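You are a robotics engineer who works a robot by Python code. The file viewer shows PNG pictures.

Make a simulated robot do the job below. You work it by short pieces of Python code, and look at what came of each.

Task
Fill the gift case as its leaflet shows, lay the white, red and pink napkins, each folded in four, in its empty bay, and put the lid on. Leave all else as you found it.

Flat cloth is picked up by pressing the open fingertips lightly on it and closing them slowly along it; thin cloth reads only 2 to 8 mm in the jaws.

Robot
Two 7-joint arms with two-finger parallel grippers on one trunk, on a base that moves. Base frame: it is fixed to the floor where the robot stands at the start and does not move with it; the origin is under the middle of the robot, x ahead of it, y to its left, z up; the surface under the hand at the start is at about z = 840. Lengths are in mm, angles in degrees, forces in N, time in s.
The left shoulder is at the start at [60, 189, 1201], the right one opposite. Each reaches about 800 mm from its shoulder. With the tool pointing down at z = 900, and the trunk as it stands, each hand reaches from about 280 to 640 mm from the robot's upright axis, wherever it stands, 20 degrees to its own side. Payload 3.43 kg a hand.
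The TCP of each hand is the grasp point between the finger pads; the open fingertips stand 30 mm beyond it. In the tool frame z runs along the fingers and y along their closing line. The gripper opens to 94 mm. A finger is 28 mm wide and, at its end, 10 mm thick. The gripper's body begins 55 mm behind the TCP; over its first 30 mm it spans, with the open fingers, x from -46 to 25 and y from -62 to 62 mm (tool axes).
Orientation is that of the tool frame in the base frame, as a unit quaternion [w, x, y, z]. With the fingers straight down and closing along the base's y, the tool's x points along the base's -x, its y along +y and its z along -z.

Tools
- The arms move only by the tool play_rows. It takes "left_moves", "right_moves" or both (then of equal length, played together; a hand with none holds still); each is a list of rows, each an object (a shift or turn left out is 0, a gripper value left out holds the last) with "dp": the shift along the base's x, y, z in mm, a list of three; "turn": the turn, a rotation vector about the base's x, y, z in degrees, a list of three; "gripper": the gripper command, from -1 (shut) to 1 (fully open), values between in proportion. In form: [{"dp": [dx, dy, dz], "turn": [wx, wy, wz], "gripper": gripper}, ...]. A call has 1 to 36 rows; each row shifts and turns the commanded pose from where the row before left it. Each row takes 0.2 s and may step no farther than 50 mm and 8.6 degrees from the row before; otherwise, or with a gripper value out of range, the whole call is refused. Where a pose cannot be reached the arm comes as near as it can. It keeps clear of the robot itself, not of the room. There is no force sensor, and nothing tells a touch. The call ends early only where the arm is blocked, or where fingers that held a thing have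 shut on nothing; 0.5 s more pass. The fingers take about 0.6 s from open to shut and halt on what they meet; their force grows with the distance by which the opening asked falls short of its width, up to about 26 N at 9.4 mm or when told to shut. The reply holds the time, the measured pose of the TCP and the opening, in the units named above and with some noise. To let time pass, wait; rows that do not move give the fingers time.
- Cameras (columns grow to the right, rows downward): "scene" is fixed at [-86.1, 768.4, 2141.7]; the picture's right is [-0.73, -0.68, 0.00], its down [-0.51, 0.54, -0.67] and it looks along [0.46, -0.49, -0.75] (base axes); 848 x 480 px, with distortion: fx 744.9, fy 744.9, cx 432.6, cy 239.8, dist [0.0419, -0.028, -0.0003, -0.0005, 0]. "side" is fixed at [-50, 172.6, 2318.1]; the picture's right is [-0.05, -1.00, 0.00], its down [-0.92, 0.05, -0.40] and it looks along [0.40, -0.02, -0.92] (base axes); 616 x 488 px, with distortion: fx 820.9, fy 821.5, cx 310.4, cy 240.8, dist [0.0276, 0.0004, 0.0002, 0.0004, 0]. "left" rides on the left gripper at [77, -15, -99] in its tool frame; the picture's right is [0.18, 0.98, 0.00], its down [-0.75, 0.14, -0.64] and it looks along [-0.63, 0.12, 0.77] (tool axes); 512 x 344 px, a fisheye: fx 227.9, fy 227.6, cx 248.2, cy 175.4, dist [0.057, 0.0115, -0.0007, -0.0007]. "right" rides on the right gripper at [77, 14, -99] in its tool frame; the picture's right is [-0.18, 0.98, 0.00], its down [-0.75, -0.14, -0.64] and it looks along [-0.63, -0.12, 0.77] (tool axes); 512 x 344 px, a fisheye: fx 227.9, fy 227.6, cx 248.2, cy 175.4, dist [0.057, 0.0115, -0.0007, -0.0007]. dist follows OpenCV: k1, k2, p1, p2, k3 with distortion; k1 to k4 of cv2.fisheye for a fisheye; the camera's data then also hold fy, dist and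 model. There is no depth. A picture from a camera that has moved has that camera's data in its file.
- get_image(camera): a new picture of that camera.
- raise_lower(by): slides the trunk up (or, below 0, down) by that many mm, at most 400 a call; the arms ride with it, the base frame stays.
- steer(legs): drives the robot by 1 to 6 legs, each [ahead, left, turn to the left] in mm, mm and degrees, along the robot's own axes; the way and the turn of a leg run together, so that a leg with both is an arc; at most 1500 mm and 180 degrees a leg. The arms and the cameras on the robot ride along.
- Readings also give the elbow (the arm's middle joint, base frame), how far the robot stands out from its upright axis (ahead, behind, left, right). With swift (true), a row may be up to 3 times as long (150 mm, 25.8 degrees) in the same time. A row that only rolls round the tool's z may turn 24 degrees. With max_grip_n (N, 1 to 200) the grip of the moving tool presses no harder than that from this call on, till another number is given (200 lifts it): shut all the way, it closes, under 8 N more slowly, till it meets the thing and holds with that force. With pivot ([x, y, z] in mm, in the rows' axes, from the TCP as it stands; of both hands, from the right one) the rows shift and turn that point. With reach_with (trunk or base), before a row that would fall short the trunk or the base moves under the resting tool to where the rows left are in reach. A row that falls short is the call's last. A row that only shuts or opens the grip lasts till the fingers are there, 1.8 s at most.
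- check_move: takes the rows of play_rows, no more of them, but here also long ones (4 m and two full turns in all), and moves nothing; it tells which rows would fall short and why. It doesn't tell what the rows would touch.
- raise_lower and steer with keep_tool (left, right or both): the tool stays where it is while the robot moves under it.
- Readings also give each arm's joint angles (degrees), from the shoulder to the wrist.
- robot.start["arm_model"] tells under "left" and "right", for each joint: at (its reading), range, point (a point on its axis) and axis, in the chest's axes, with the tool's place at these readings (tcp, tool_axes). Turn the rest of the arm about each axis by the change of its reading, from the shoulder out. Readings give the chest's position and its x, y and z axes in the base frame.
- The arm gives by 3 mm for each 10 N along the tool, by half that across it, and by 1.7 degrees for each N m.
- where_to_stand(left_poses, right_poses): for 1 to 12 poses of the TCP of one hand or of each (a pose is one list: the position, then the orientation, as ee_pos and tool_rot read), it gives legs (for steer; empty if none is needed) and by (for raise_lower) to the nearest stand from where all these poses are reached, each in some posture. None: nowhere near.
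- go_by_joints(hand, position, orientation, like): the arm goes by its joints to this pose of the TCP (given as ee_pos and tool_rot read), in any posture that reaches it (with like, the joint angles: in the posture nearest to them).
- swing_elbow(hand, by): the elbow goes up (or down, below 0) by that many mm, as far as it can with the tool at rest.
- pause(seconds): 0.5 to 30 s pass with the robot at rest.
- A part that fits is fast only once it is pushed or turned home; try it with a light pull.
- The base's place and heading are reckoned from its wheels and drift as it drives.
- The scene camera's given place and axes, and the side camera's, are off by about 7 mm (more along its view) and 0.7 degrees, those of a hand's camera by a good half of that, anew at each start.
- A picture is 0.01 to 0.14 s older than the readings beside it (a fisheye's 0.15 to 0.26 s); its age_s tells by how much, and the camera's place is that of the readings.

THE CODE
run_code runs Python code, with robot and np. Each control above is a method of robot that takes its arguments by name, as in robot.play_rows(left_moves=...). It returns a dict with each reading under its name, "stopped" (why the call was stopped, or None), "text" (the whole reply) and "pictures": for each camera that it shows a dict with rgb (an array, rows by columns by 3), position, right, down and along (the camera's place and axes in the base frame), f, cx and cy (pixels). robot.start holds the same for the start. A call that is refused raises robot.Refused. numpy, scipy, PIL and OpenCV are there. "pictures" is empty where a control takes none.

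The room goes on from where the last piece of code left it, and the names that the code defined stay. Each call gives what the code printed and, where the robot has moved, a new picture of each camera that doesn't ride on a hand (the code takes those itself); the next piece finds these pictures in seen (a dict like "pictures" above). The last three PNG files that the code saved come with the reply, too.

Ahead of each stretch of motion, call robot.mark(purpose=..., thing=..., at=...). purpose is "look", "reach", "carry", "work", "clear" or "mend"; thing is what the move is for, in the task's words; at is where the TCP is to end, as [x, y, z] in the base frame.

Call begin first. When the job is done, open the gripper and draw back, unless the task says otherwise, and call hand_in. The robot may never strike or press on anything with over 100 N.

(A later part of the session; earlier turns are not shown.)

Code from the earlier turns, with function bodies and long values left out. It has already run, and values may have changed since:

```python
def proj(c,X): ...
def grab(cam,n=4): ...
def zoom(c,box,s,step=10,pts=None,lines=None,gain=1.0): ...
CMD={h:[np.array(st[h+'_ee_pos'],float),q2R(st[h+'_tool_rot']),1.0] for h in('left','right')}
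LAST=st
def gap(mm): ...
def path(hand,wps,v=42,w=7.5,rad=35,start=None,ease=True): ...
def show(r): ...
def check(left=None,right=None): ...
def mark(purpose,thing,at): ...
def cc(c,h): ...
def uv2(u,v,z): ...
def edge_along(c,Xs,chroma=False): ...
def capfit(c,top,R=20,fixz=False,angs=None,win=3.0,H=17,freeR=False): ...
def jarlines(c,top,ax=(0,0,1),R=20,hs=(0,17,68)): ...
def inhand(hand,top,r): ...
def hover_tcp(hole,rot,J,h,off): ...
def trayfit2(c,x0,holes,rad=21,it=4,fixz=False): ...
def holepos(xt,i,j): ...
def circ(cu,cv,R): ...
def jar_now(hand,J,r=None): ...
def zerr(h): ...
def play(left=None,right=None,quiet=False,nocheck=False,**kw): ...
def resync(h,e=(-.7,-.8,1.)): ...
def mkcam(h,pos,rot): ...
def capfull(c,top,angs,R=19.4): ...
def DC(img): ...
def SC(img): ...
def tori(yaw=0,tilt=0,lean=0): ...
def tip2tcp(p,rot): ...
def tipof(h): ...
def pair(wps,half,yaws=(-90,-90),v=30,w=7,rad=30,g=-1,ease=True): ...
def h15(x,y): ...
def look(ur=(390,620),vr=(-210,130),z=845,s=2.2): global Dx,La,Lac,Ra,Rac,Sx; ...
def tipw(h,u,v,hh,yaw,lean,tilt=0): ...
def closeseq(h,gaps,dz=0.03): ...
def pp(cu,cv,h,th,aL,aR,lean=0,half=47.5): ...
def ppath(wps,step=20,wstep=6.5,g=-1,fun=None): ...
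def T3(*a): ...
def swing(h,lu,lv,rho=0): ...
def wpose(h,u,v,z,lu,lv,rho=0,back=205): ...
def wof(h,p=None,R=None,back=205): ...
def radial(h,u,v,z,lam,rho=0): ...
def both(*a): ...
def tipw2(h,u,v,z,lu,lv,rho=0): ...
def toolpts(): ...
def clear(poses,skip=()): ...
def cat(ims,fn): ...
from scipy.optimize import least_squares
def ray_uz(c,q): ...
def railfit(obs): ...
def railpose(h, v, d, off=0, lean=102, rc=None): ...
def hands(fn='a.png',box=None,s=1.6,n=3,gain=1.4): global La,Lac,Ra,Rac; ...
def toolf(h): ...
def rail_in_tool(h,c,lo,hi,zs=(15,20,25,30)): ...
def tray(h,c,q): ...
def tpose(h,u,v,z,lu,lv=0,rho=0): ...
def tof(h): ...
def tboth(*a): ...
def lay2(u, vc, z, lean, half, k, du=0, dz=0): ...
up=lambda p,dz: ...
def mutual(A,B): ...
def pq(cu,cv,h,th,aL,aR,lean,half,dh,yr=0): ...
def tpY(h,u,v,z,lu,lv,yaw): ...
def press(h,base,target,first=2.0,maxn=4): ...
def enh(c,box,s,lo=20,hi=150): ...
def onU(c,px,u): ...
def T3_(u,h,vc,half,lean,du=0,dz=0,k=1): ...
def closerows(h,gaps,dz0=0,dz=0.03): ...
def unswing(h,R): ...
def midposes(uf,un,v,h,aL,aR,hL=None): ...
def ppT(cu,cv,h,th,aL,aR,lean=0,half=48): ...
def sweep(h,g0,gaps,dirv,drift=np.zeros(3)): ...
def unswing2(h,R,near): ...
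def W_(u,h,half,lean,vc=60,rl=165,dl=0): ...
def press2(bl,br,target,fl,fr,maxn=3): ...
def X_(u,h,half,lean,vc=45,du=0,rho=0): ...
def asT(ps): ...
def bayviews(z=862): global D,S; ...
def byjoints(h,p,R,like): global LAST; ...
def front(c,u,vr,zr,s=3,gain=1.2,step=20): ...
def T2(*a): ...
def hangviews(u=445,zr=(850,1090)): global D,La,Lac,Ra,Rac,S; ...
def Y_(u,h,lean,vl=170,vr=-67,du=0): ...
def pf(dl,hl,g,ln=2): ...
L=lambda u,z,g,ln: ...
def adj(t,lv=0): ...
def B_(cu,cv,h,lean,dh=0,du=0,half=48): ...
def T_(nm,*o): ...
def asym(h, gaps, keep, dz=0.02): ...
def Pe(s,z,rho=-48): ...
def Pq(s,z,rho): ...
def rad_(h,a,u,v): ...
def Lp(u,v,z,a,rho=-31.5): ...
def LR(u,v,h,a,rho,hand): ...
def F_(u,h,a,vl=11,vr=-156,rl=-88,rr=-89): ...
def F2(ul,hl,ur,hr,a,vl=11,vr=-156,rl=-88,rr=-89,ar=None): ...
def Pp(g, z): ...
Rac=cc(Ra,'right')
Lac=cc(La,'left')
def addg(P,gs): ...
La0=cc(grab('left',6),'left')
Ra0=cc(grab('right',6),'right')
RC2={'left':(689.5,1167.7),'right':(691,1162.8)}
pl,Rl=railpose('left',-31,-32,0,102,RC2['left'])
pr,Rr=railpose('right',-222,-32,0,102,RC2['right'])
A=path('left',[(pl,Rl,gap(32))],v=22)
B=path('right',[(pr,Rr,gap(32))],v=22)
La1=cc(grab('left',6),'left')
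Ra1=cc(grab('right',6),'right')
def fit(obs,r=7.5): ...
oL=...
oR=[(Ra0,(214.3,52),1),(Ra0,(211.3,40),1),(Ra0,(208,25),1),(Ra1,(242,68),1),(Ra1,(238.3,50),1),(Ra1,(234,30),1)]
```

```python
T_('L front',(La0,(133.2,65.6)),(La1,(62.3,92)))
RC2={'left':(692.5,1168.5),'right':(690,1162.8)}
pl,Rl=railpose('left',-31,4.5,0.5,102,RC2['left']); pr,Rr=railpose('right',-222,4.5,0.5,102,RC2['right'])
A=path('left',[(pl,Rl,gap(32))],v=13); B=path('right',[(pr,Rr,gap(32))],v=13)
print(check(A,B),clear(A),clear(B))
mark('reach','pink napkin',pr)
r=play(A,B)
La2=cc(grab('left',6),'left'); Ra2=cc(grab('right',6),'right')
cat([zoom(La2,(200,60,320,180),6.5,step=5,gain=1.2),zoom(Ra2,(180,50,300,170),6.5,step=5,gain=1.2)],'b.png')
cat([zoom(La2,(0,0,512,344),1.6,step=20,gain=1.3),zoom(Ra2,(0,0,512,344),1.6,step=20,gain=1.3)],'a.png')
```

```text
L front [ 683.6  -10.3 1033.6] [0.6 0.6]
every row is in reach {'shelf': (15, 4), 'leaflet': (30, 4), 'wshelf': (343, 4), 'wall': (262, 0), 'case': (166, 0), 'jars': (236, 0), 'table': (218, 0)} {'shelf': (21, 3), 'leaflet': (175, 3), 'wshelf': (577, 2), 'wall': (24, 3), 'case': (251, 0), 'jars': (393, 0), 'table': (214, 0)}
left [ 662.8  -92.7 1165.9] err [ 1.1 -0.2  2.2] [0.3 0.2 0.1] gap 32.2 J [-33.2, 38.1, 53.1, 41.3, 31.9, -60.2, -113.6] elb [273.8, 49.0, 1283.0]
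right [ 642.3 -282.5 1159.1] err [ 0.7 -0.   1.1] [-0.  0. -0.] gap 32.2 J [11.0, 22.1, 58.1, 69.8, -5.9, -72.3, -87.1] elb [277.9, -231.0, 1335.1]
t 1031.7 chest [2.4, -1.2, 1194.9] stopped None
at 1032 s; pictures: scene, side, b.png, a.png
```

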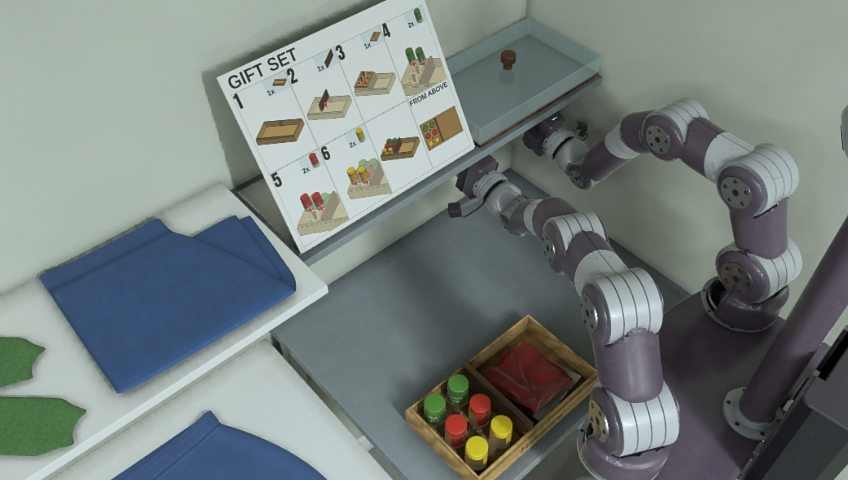

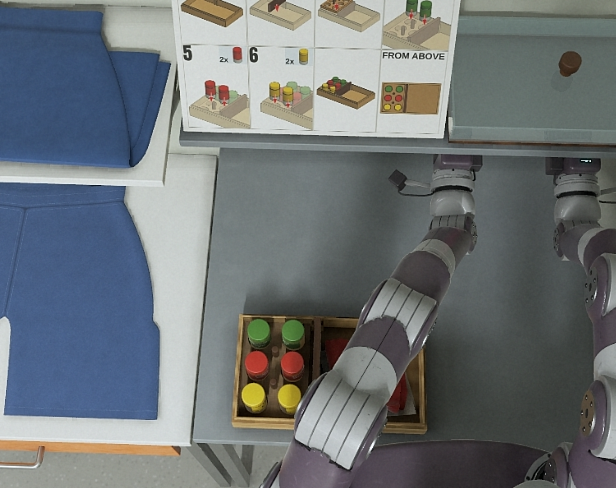

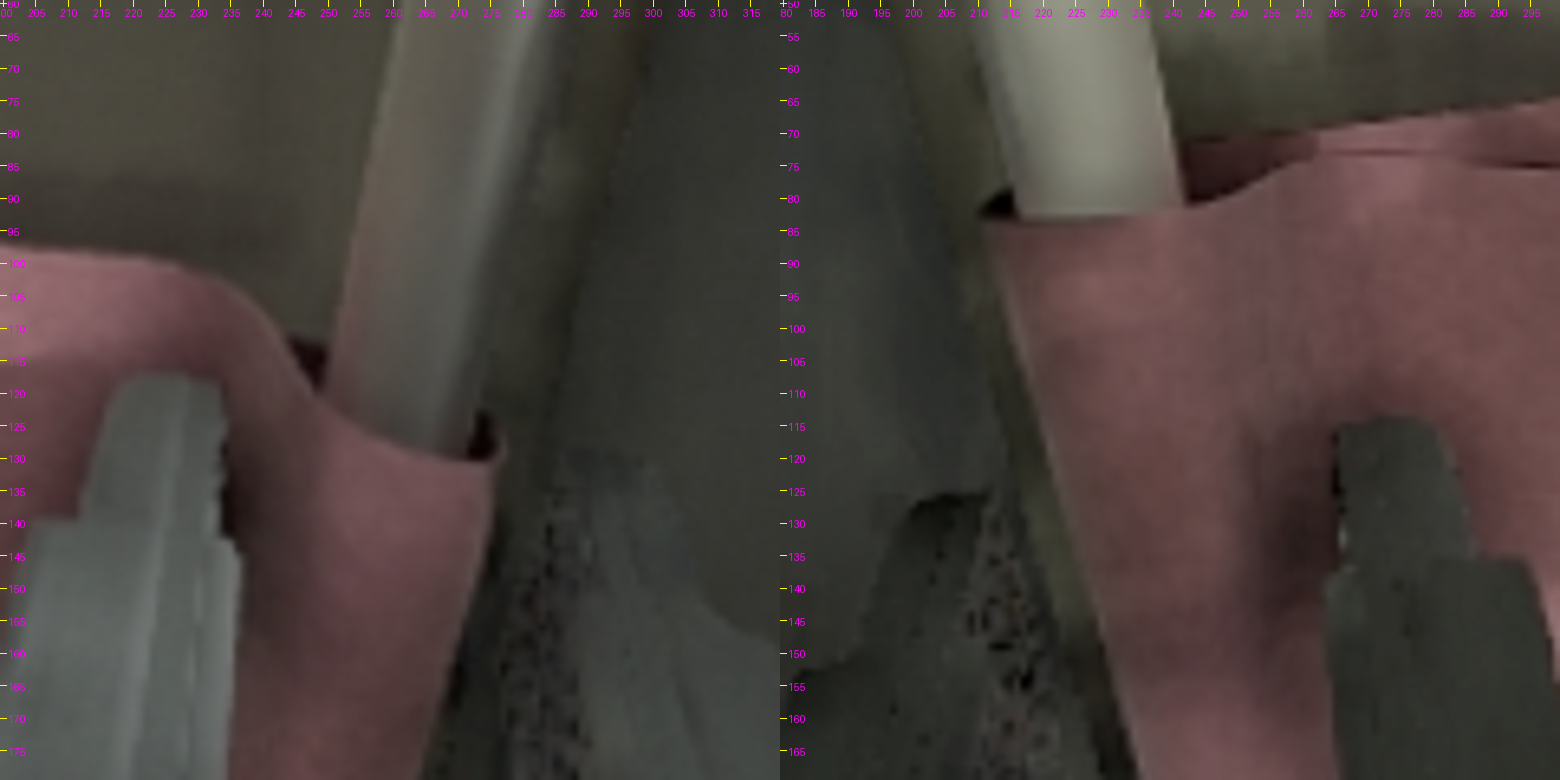

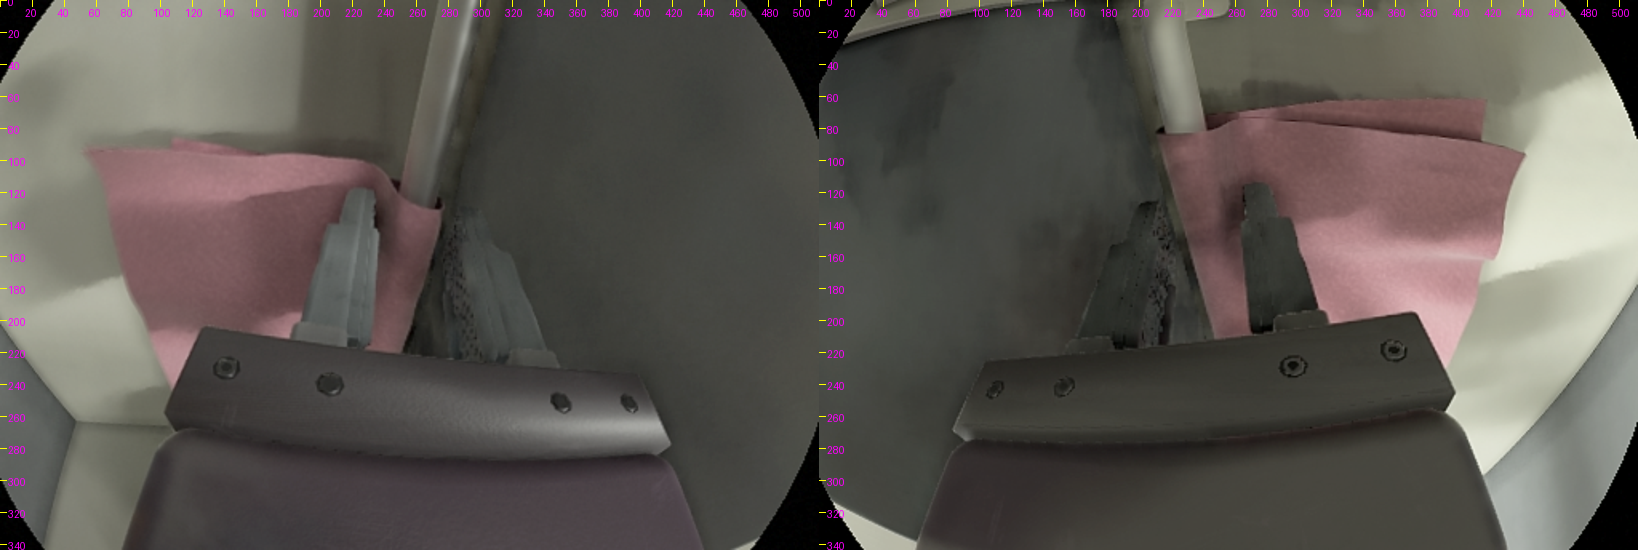

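```python
print(LAST['left_finger_gap'], LAST['right_finger_gap'])
print(tof('left'), tof('right'))
hands('a.png')
```

```text
32.2 32.2
[ 696.8  -31.  1169.9  102.    -0.    -0. ] [ 694.3 -222.  1164.2  102.    -0.    -0. ]
at 1033 s; pictures: a.png
```

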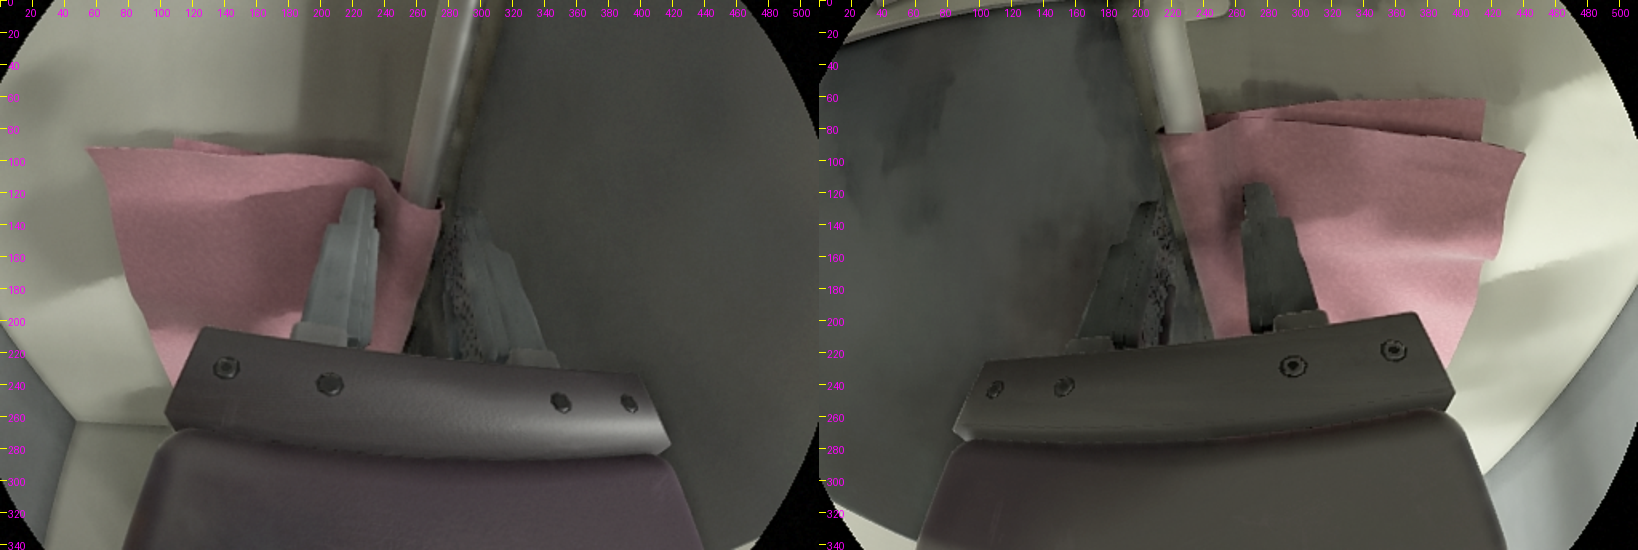

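```python
mark('reach','pink napkin',CMD['left'][0])
r=play([(CMD['left'][0],CMD['left'][1],-1)],[(CMD['right'][0],CMD['right'][1],-1)],max_grip_n=8)
print(LAST['left_finger_gap'], LAST['right_finger_gap'])
hands('a.png')
```

```text
left [ 663.2  -92.7 1165. ] err [ 1.5 -0.2  1.3] [0.1 0.4 0.1] gap 16.3 J [-33.2, 37.7, 53.3, 41.6, 31.9, -60.3, -113.4] elb [273.0, 49.2, 1282.9]
right [ 643.  -282.7 1158.7] err [ 1.4 -0.2  0.7] [ 0.1 -0.1  0. ] gap 16.2 J [11.0, 22.0, 58.2, 69.8, -5.8, -72.5, -87.0] elb [277.9, -231.0, 1335.1]
t 1035.2 chest [3.9, -1.6, 1195.0] stopped None
16.3 16.2
at 1035 s; pictures: scene, side, a.png
```

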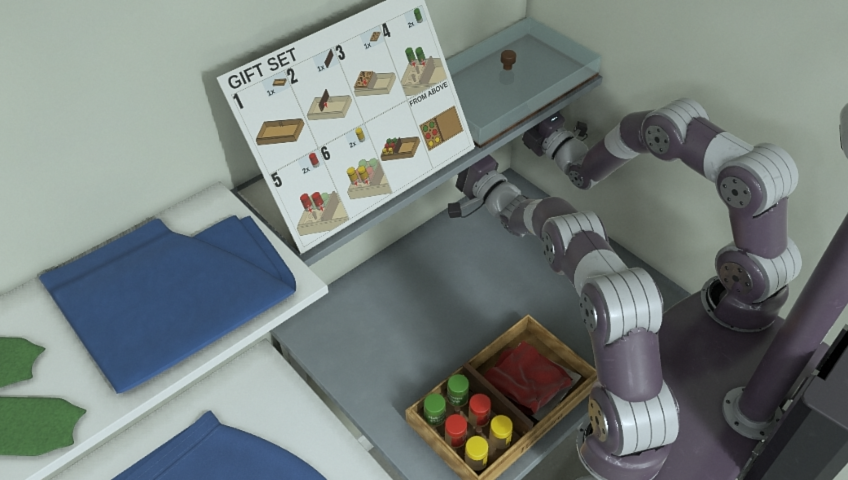

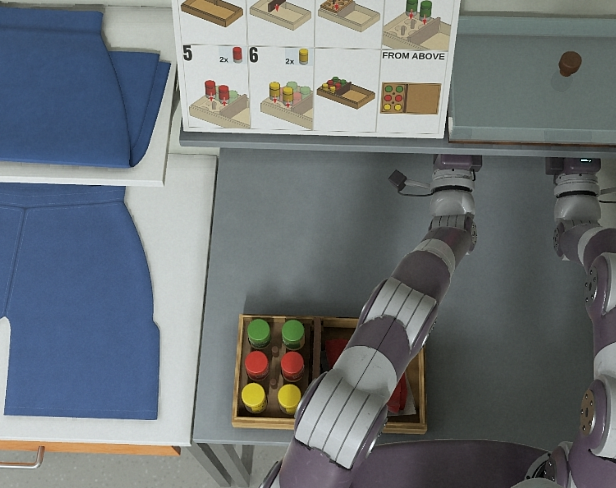

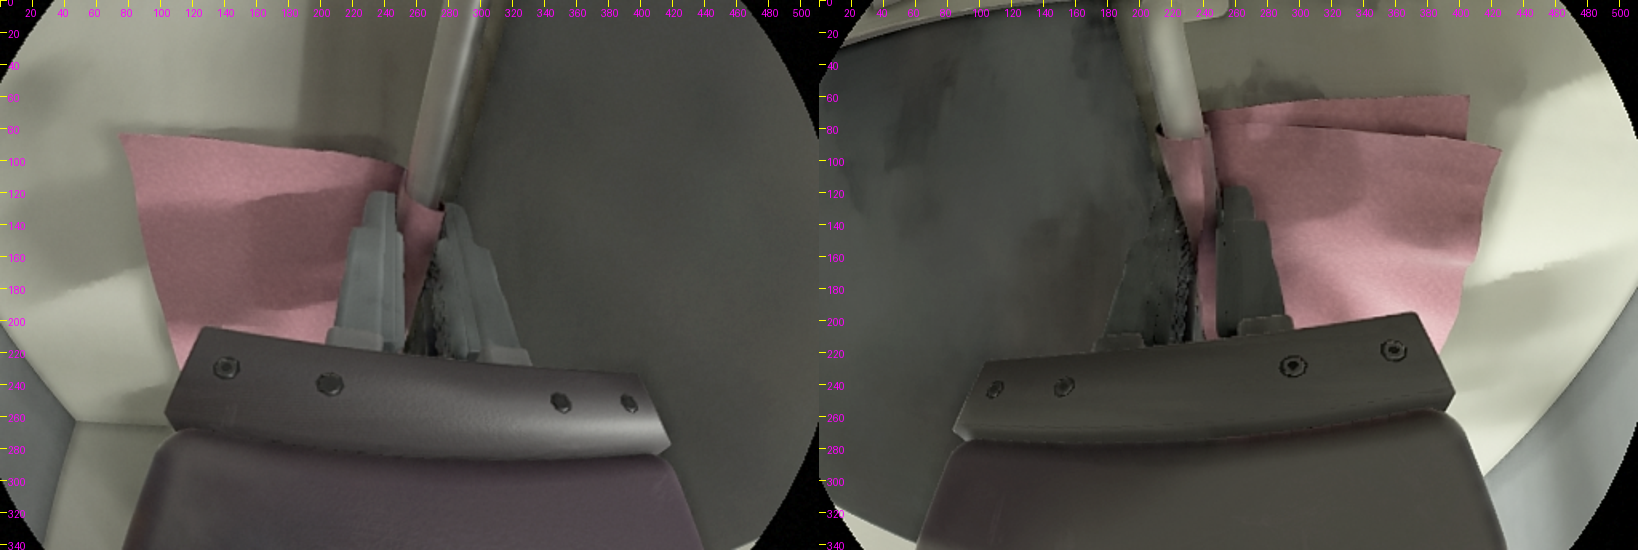

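```python
mark('work','pink napkin',CMD['left'][0]-25*CMD['left'][1].apply([0,0,1]))
A=[(CMD['left'][0]-2*(i+1)*CMD['left'][1].apply([0,0,1]),CMD['left'][1],-1) for i in range(12)]
B=[(CMD['right'][0]-2*(i+1)*CMD['right'][1].apply([0,0,1]),CMD['right'][1],-1) for i in range(12)]
r=play(A,B,max_grip_n=8)
print(LAST['left_finger_gap'], LAST['right_finger_gap'])
hands('a.png')
```

```text
left [ 639.5  -89.9 1162.3] err [1.1 0.5 3.6] [ 0.  -0.   0.1] gap 11.4 J [-34.5, 33.3, 57.3, 45.5, 32.1, -63.9, -112.0] elb [262.0, 49.9, 1292.1]
right [ 619.8 -279.5 1154.5] err [1.6 0.8 1.5] [0.1 0.  0. ] gap 2.1 J [11.2, 18.6, 61.1, 73.8, -6.0, -75.7, -87.2] elb [268.8, -229.8, 1339.9]
t 1038.6 chest [2.4, -1.4, 1195.2] stopped None
11.4 2.1
at 1039 s; pictures: scene, side, a.png
```

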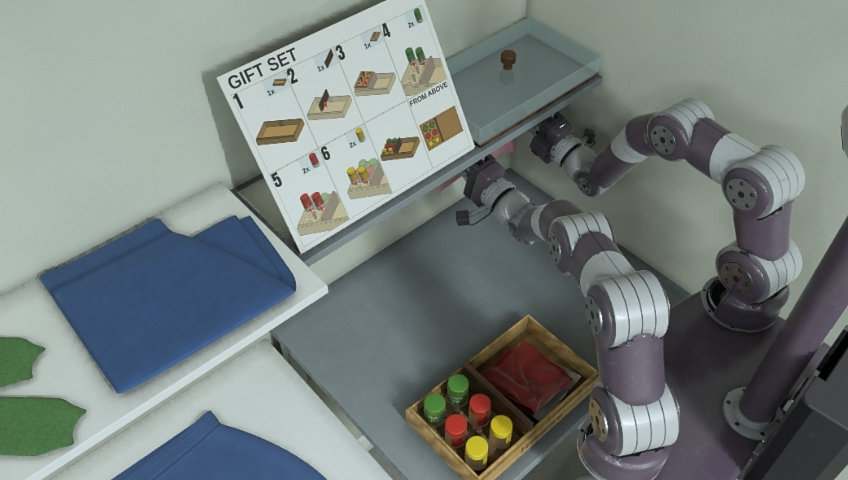

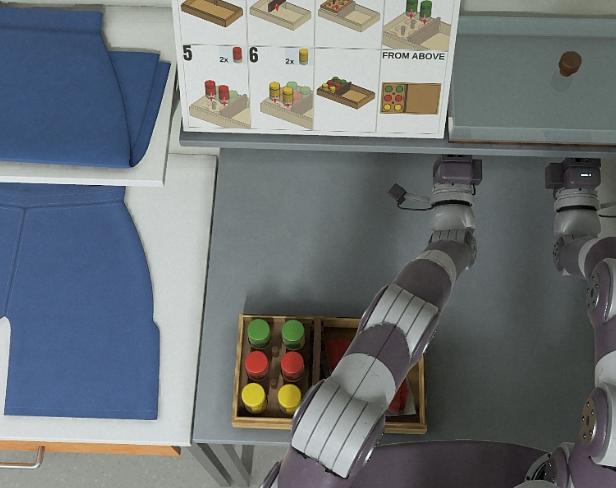

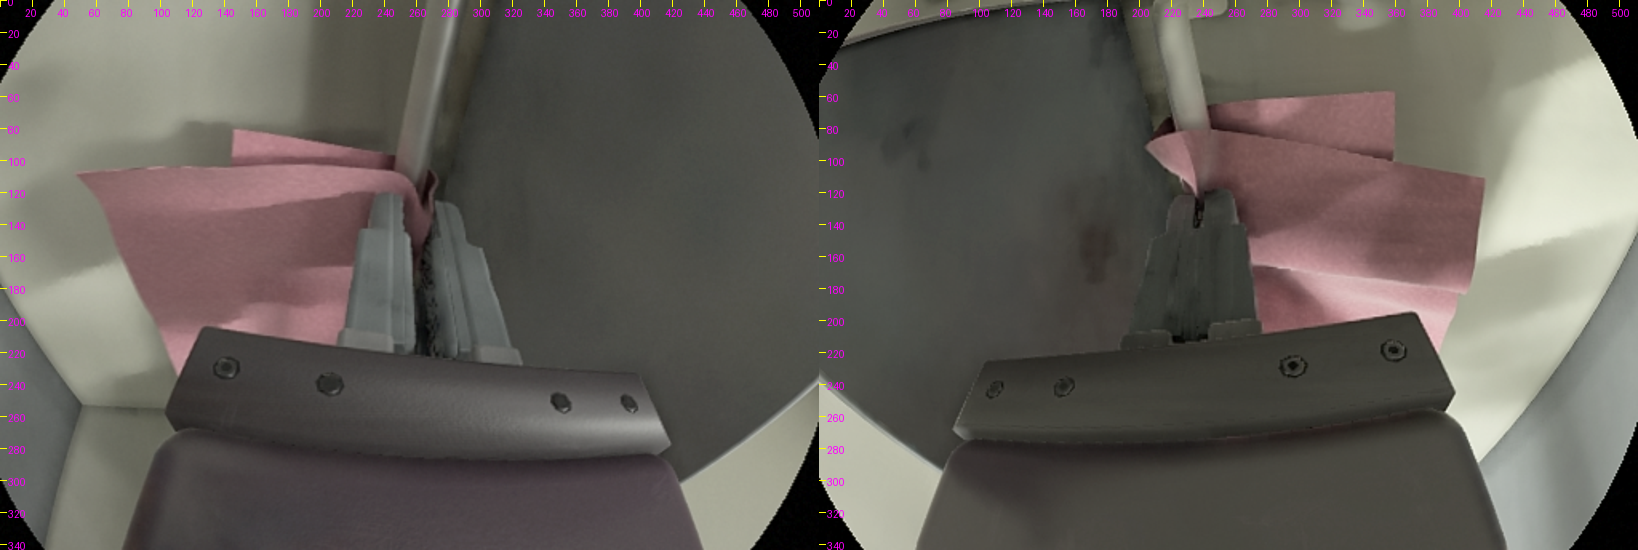

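```python
r=play([(CMD['left'][0],CMD['left'][1],-1)]*2,[(CMD['right'][0],CMD['right'][1],-1)]*2,max_grip_n=14)
print(LAST['left_finger_gap'], LAST['right_finger_gap'])
hands('a.png')
cat([zoom(Lac,(190,70,330,200),6,step=10,gain=1.5),zoom(Rac,(170,50,310,180),6,step=10,gain=1.5)],'b.png')
```

```text
left [ 639.7  -89.8 1162. ] err [1.3 0.6 3.3] [ 0.   0.1 -0.1] gap 10.9 J [-34.4, 33.3, 57.3, 45.5, 32.1, -63.8, -112.1] elb [263.0, 49.8, 1292.0]
right [ 619.4 -279.4 1154.5] err [1.2 0.9 1.5] [-0.1 -0.2 -0. ] gap 2.1 J [11.3, 18.7, 61.2, 73.8, -6.1, -76.1, -87.4] elb [268.8, -229.8, 1339.9]
t 1039.9 chest [2.4, -1.4, 1195.2] stopped None
10.9 2.1
at 1040 s; pictures: scene, side, a.png, b.png
```

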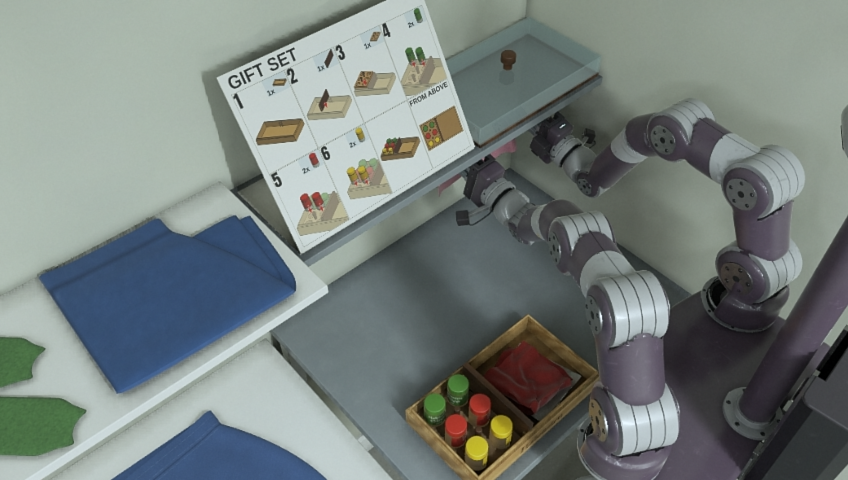

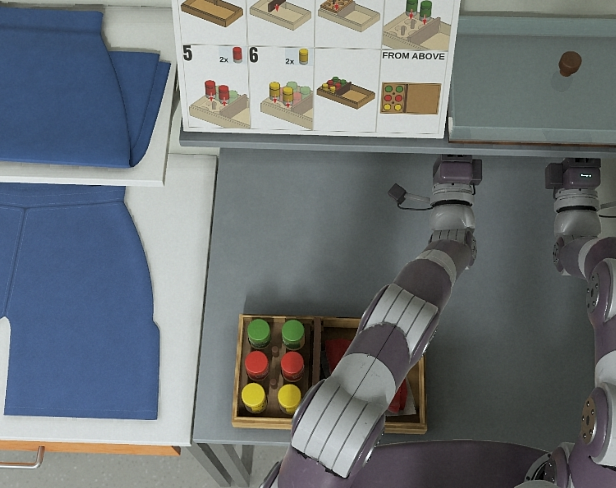

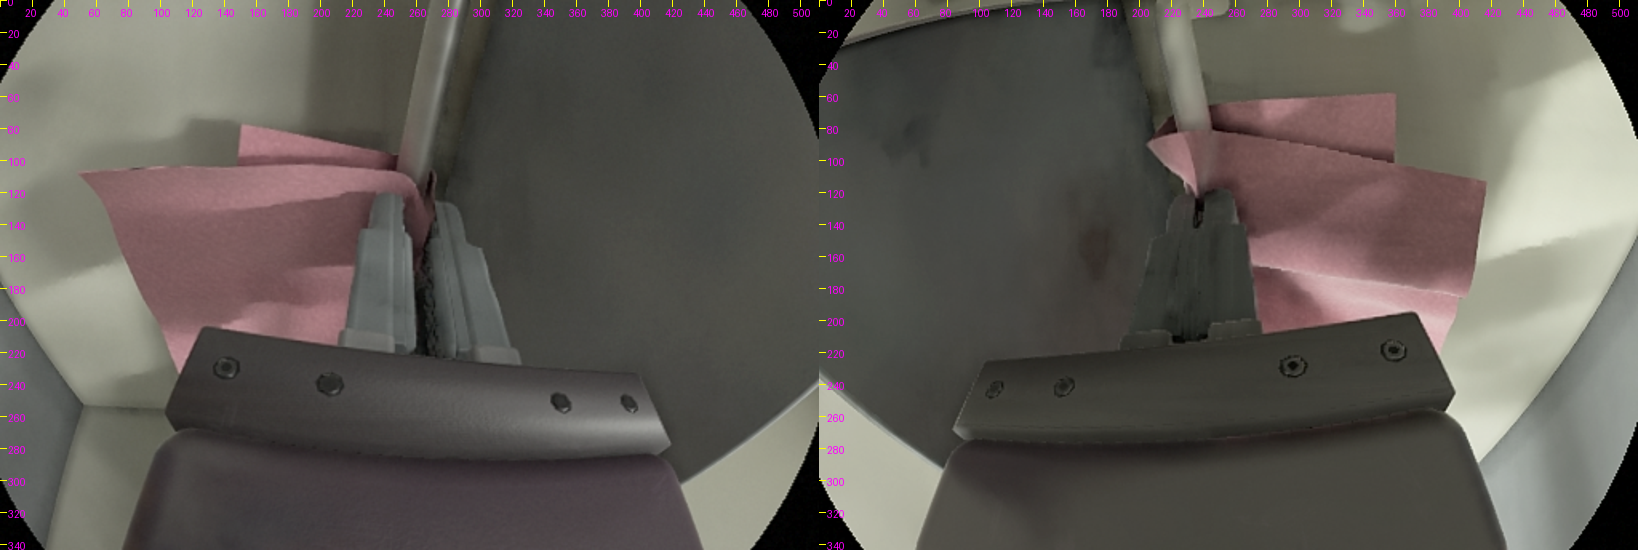

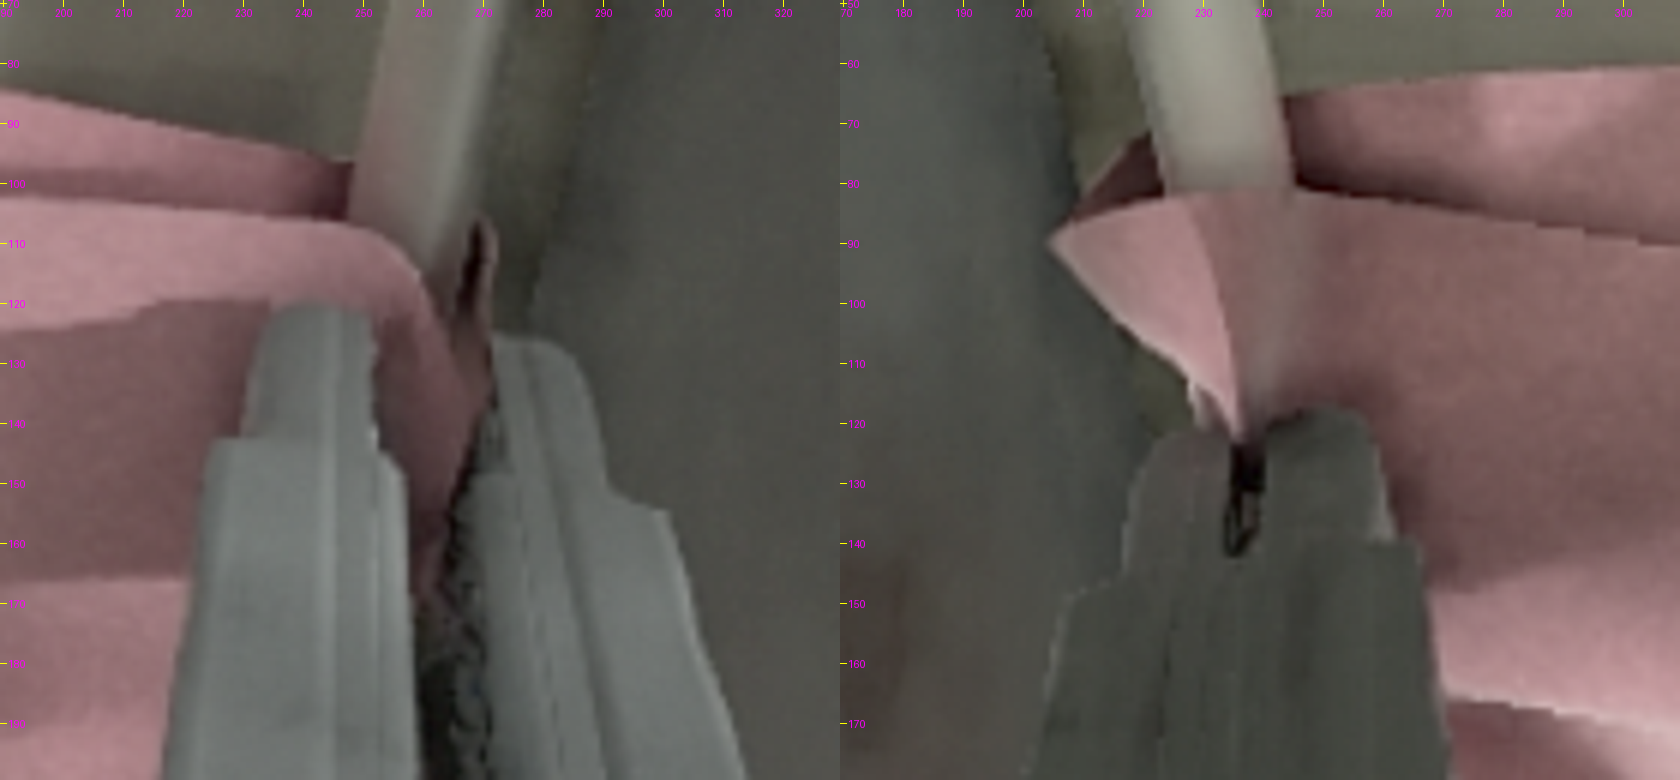

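```python
print(tof('left'),tof('right'))
for h,c,rc in (('left',Lac,RC2['left']),('right',Rac,RC2['right'])):
    for v in ((60,30,10,-10,-31) if h=='left' else (-310,-280,-260,-240,-222)):
        print(h,v,[np.round(proj(c,uv2(rc[0],v,rc[1]+dz))) for dz in (-7,0,7)])
    p,R,_=CMD[h]
    print('tip',[np.round(proj(c,p+R.apply([x,0,30]))) for x in (0,14)])
cat([zoom(Lac,(200,0,340,200),5,step=10,gain=1.6),zoom(Rac,(170,0,310,200),5,step=10,gain=1.6)],'b.png')
```

```text
[ 673.3  -31.  1164.9  102.    -0.    -0. ] [ 670.8 -222.  1159.2  102.    -0.    -0. ]
left 60 [array([269., -11.]), array([281.,  -8.]), array([293.,  -4.])]
left 30 [array([259.,  41.]), array([270.,  43.]), array([281.,  45.])]
left 10 [array([252.,  72.]), array([263.,  74.]), array([273.,  75.])]
left -10 [array([246., 102.]), array([256., 103.]), array([266., 104.])]
left -31 [array([241., 129.]), array([250., 130.]), array([260., 130.])]
tip [array([252., 144.]), array([256., 125.])]
right -310 [array([227., -11.]), array([215.,  -8.]), array([204.,  -5.])]
right -280 [array([237.,  40.]), array([226.,  42.]), array([216.,  44.])]
right -260 [array([244.,  71.]), array([233.,  72.]), array([223.,  74.])]
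right -240 [array([250., 100.]), array([240., 101.]), array([230., 102.])]
right -222 [array([254., 123.]), array([245., 124.]), array([235., 124.])]
tip [array([243., 138.]), array([239., 119.])]
at 1040 s; pictures: b.png
```

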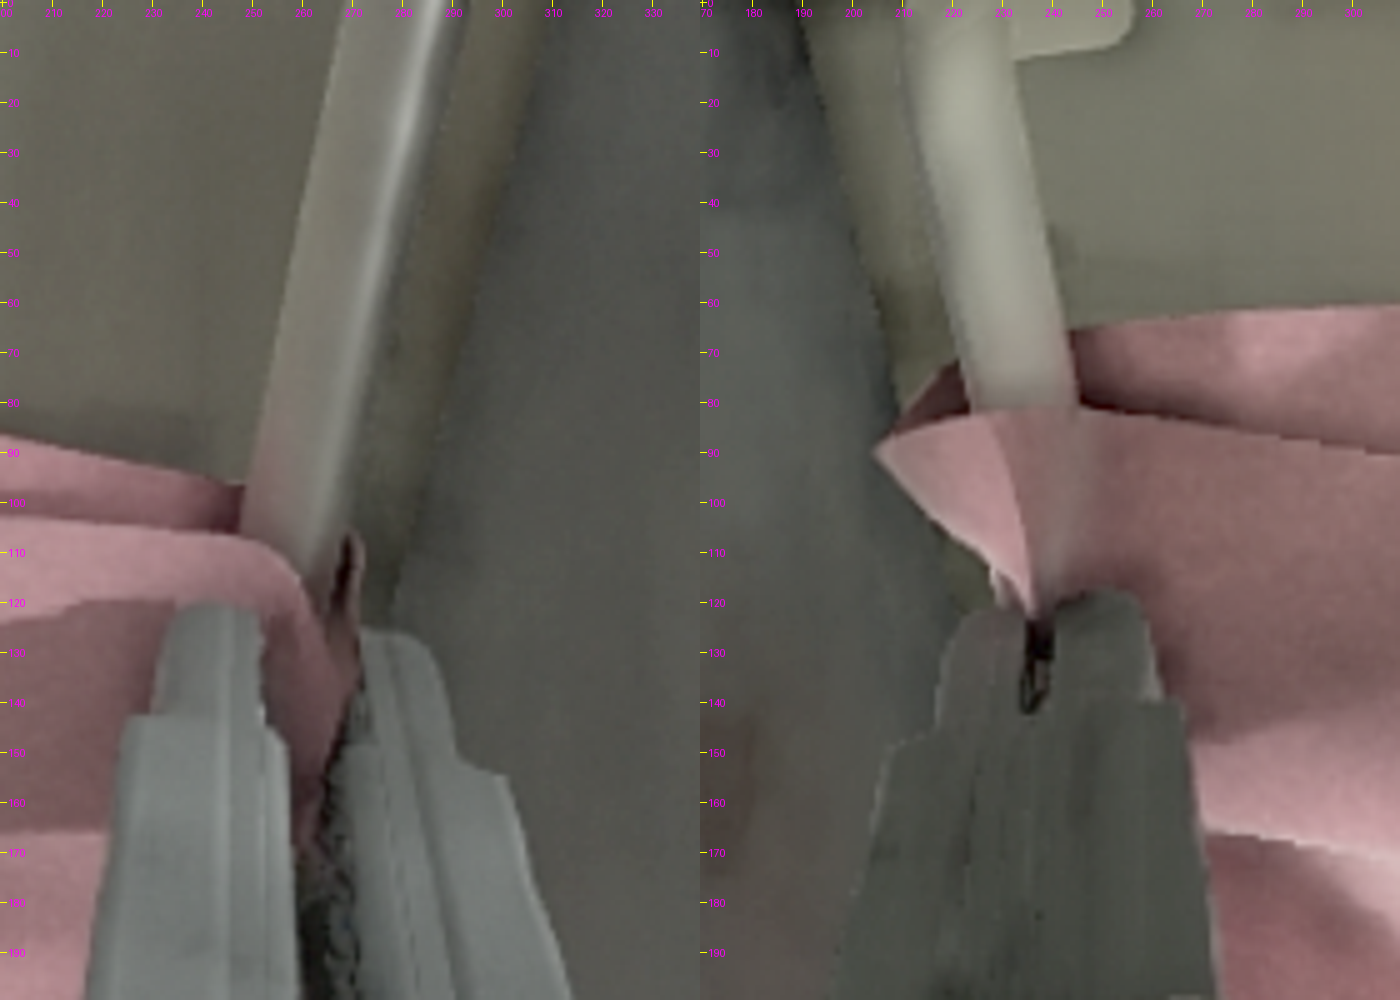

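```python
A=[(CMD['left'][0]-2*(i+1)*CMD['left'][1].apply([0,0,1]),CMD['left'][1],-1) for i in range(5)]
B=[(CMD['right'][0]-0.6*(i+1)*CMD['right'][1].apply([0,0,1]),CMD['right'][1],-1) for i in range(5)]
r=play(A,B,max_grip_n=9)
print(LAST['left_finger_gap'], LAST['right_finger_gap'])
hands('a.png')
cat([zoom(Lac,(190,70,330,200),6,step=10,gain=1.5),zoom(Rac,(170,50,310,180),6,step=10,gain=1.5)],'b.png')
```

```text
left [ 630.1  -89.  1160.2] err [1.5 0.4 3.6] [ 0.   0.1 -0.1] gap 10.9 J [-35.0, 31.5, 58.8, 47.2, 32.3, -65.2, -111.7] elb [258.1, 50.0, 1295.0]
right [ 616.8 -279.1 1154.3] err [1.5 0.9 1.9] [-0.1 -0.1 -0. ] gap 2.1 J [11.3, 18.3, 61.5, 74.2, -6.1, -76.4, -87.4] elb [268.0, -230.1, 1340.0]
t 1041.3 chest [2.3, -1.4, 1195.2] stopped None
10.9 2.1
at 1042 s; pictures: scene, side, a.png, b.png
```

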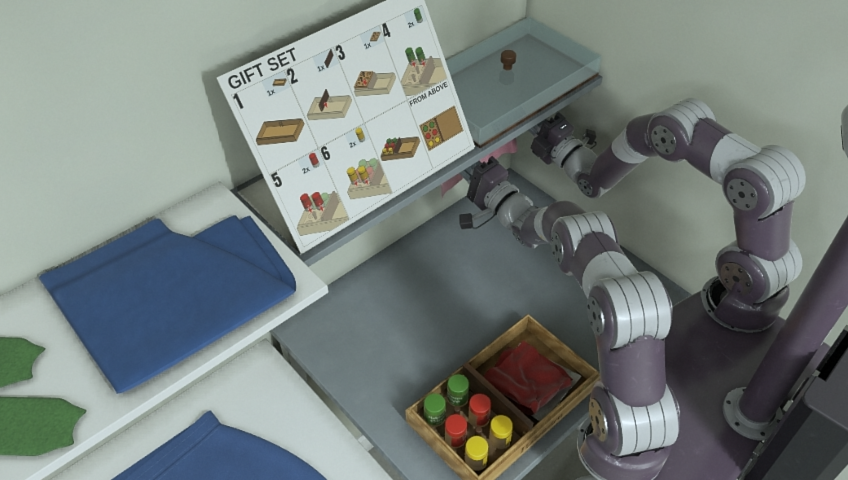

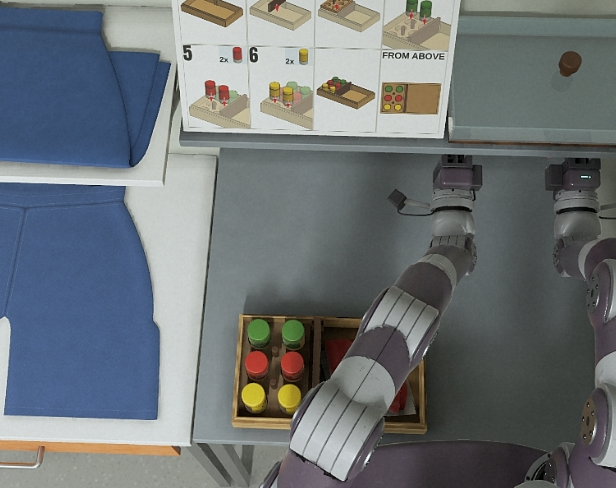

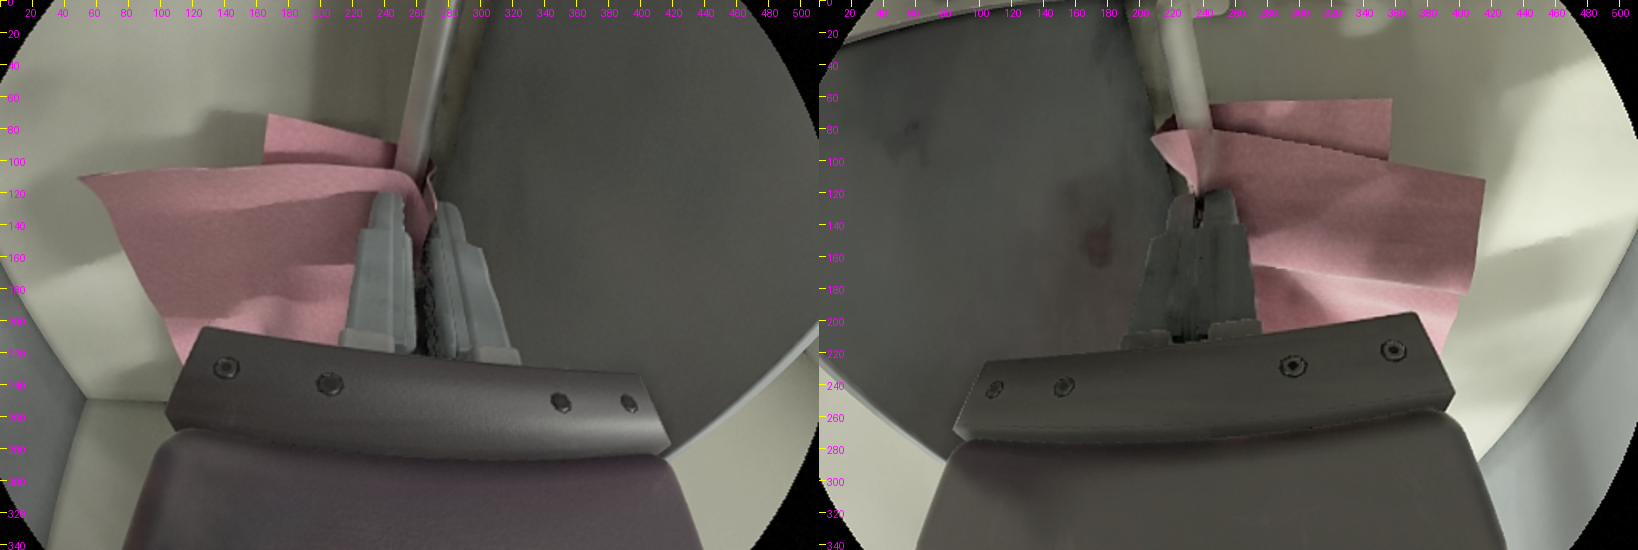

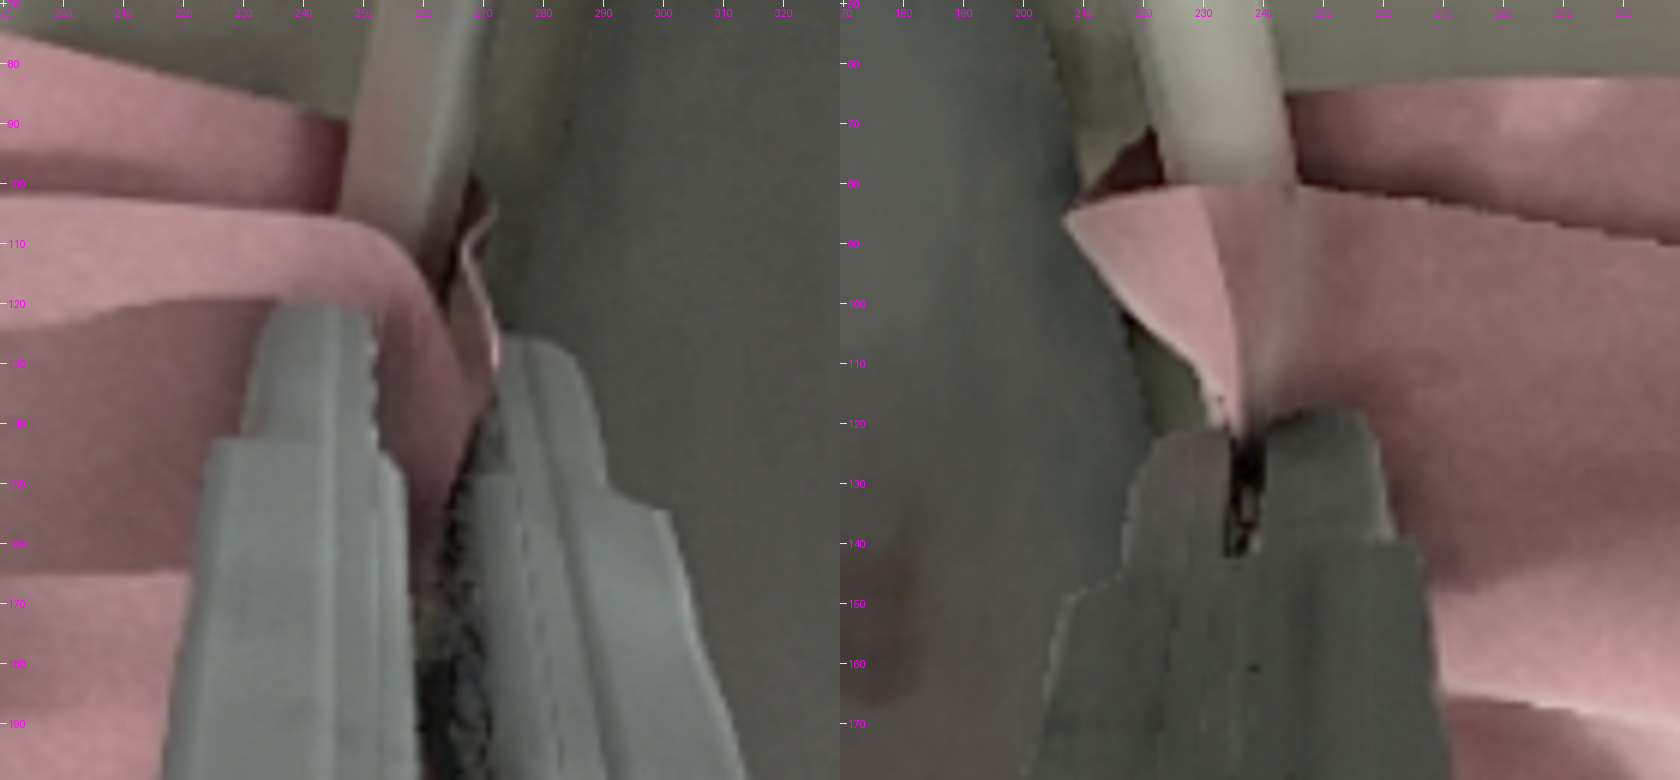

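```python
r=play([(CMD['left'][0],CMD['left'][1],-1)]*2,[(CMD['right'][0],CMD['right'][1],-1)]*2,max_grip_n=24)
print(LAST['left_finger_gap'], LAST['right_finger_gap'])
hands('a.png')
cat([zoom(Lac,(190,70,330,200),6,step=10,gain=1.5),zoom(Rac,(170,50,310,180),6,step=10,gain=1.5)],'b.png')
```

```text
left [ 630.1  -88.6 1160. ] err [1.5 0.8 3.4] [0.2 0.1 0.1] gap 10.1 J [-35.0, 31.5, 58.8, 47.2, 32.3, -65.2, -111.7] elb [258.1, 50.0, 1295.0]
right [ 616.7 -278.8 1154.8] err [1.4 1.2 2.4] [-0.  -0.1 -0. ] gap 1.9 J [11.2, 18.1, 61.4, 74.4, -6.0, -76.2, -87.4] elb [267.8, -230.1, 1340.9]
t 1042.5 chest [2.3, -1.4, 1195.2] stopped None
10.1 1.9
at 1043 s; pictures: scene, side, a.png, b.png
```

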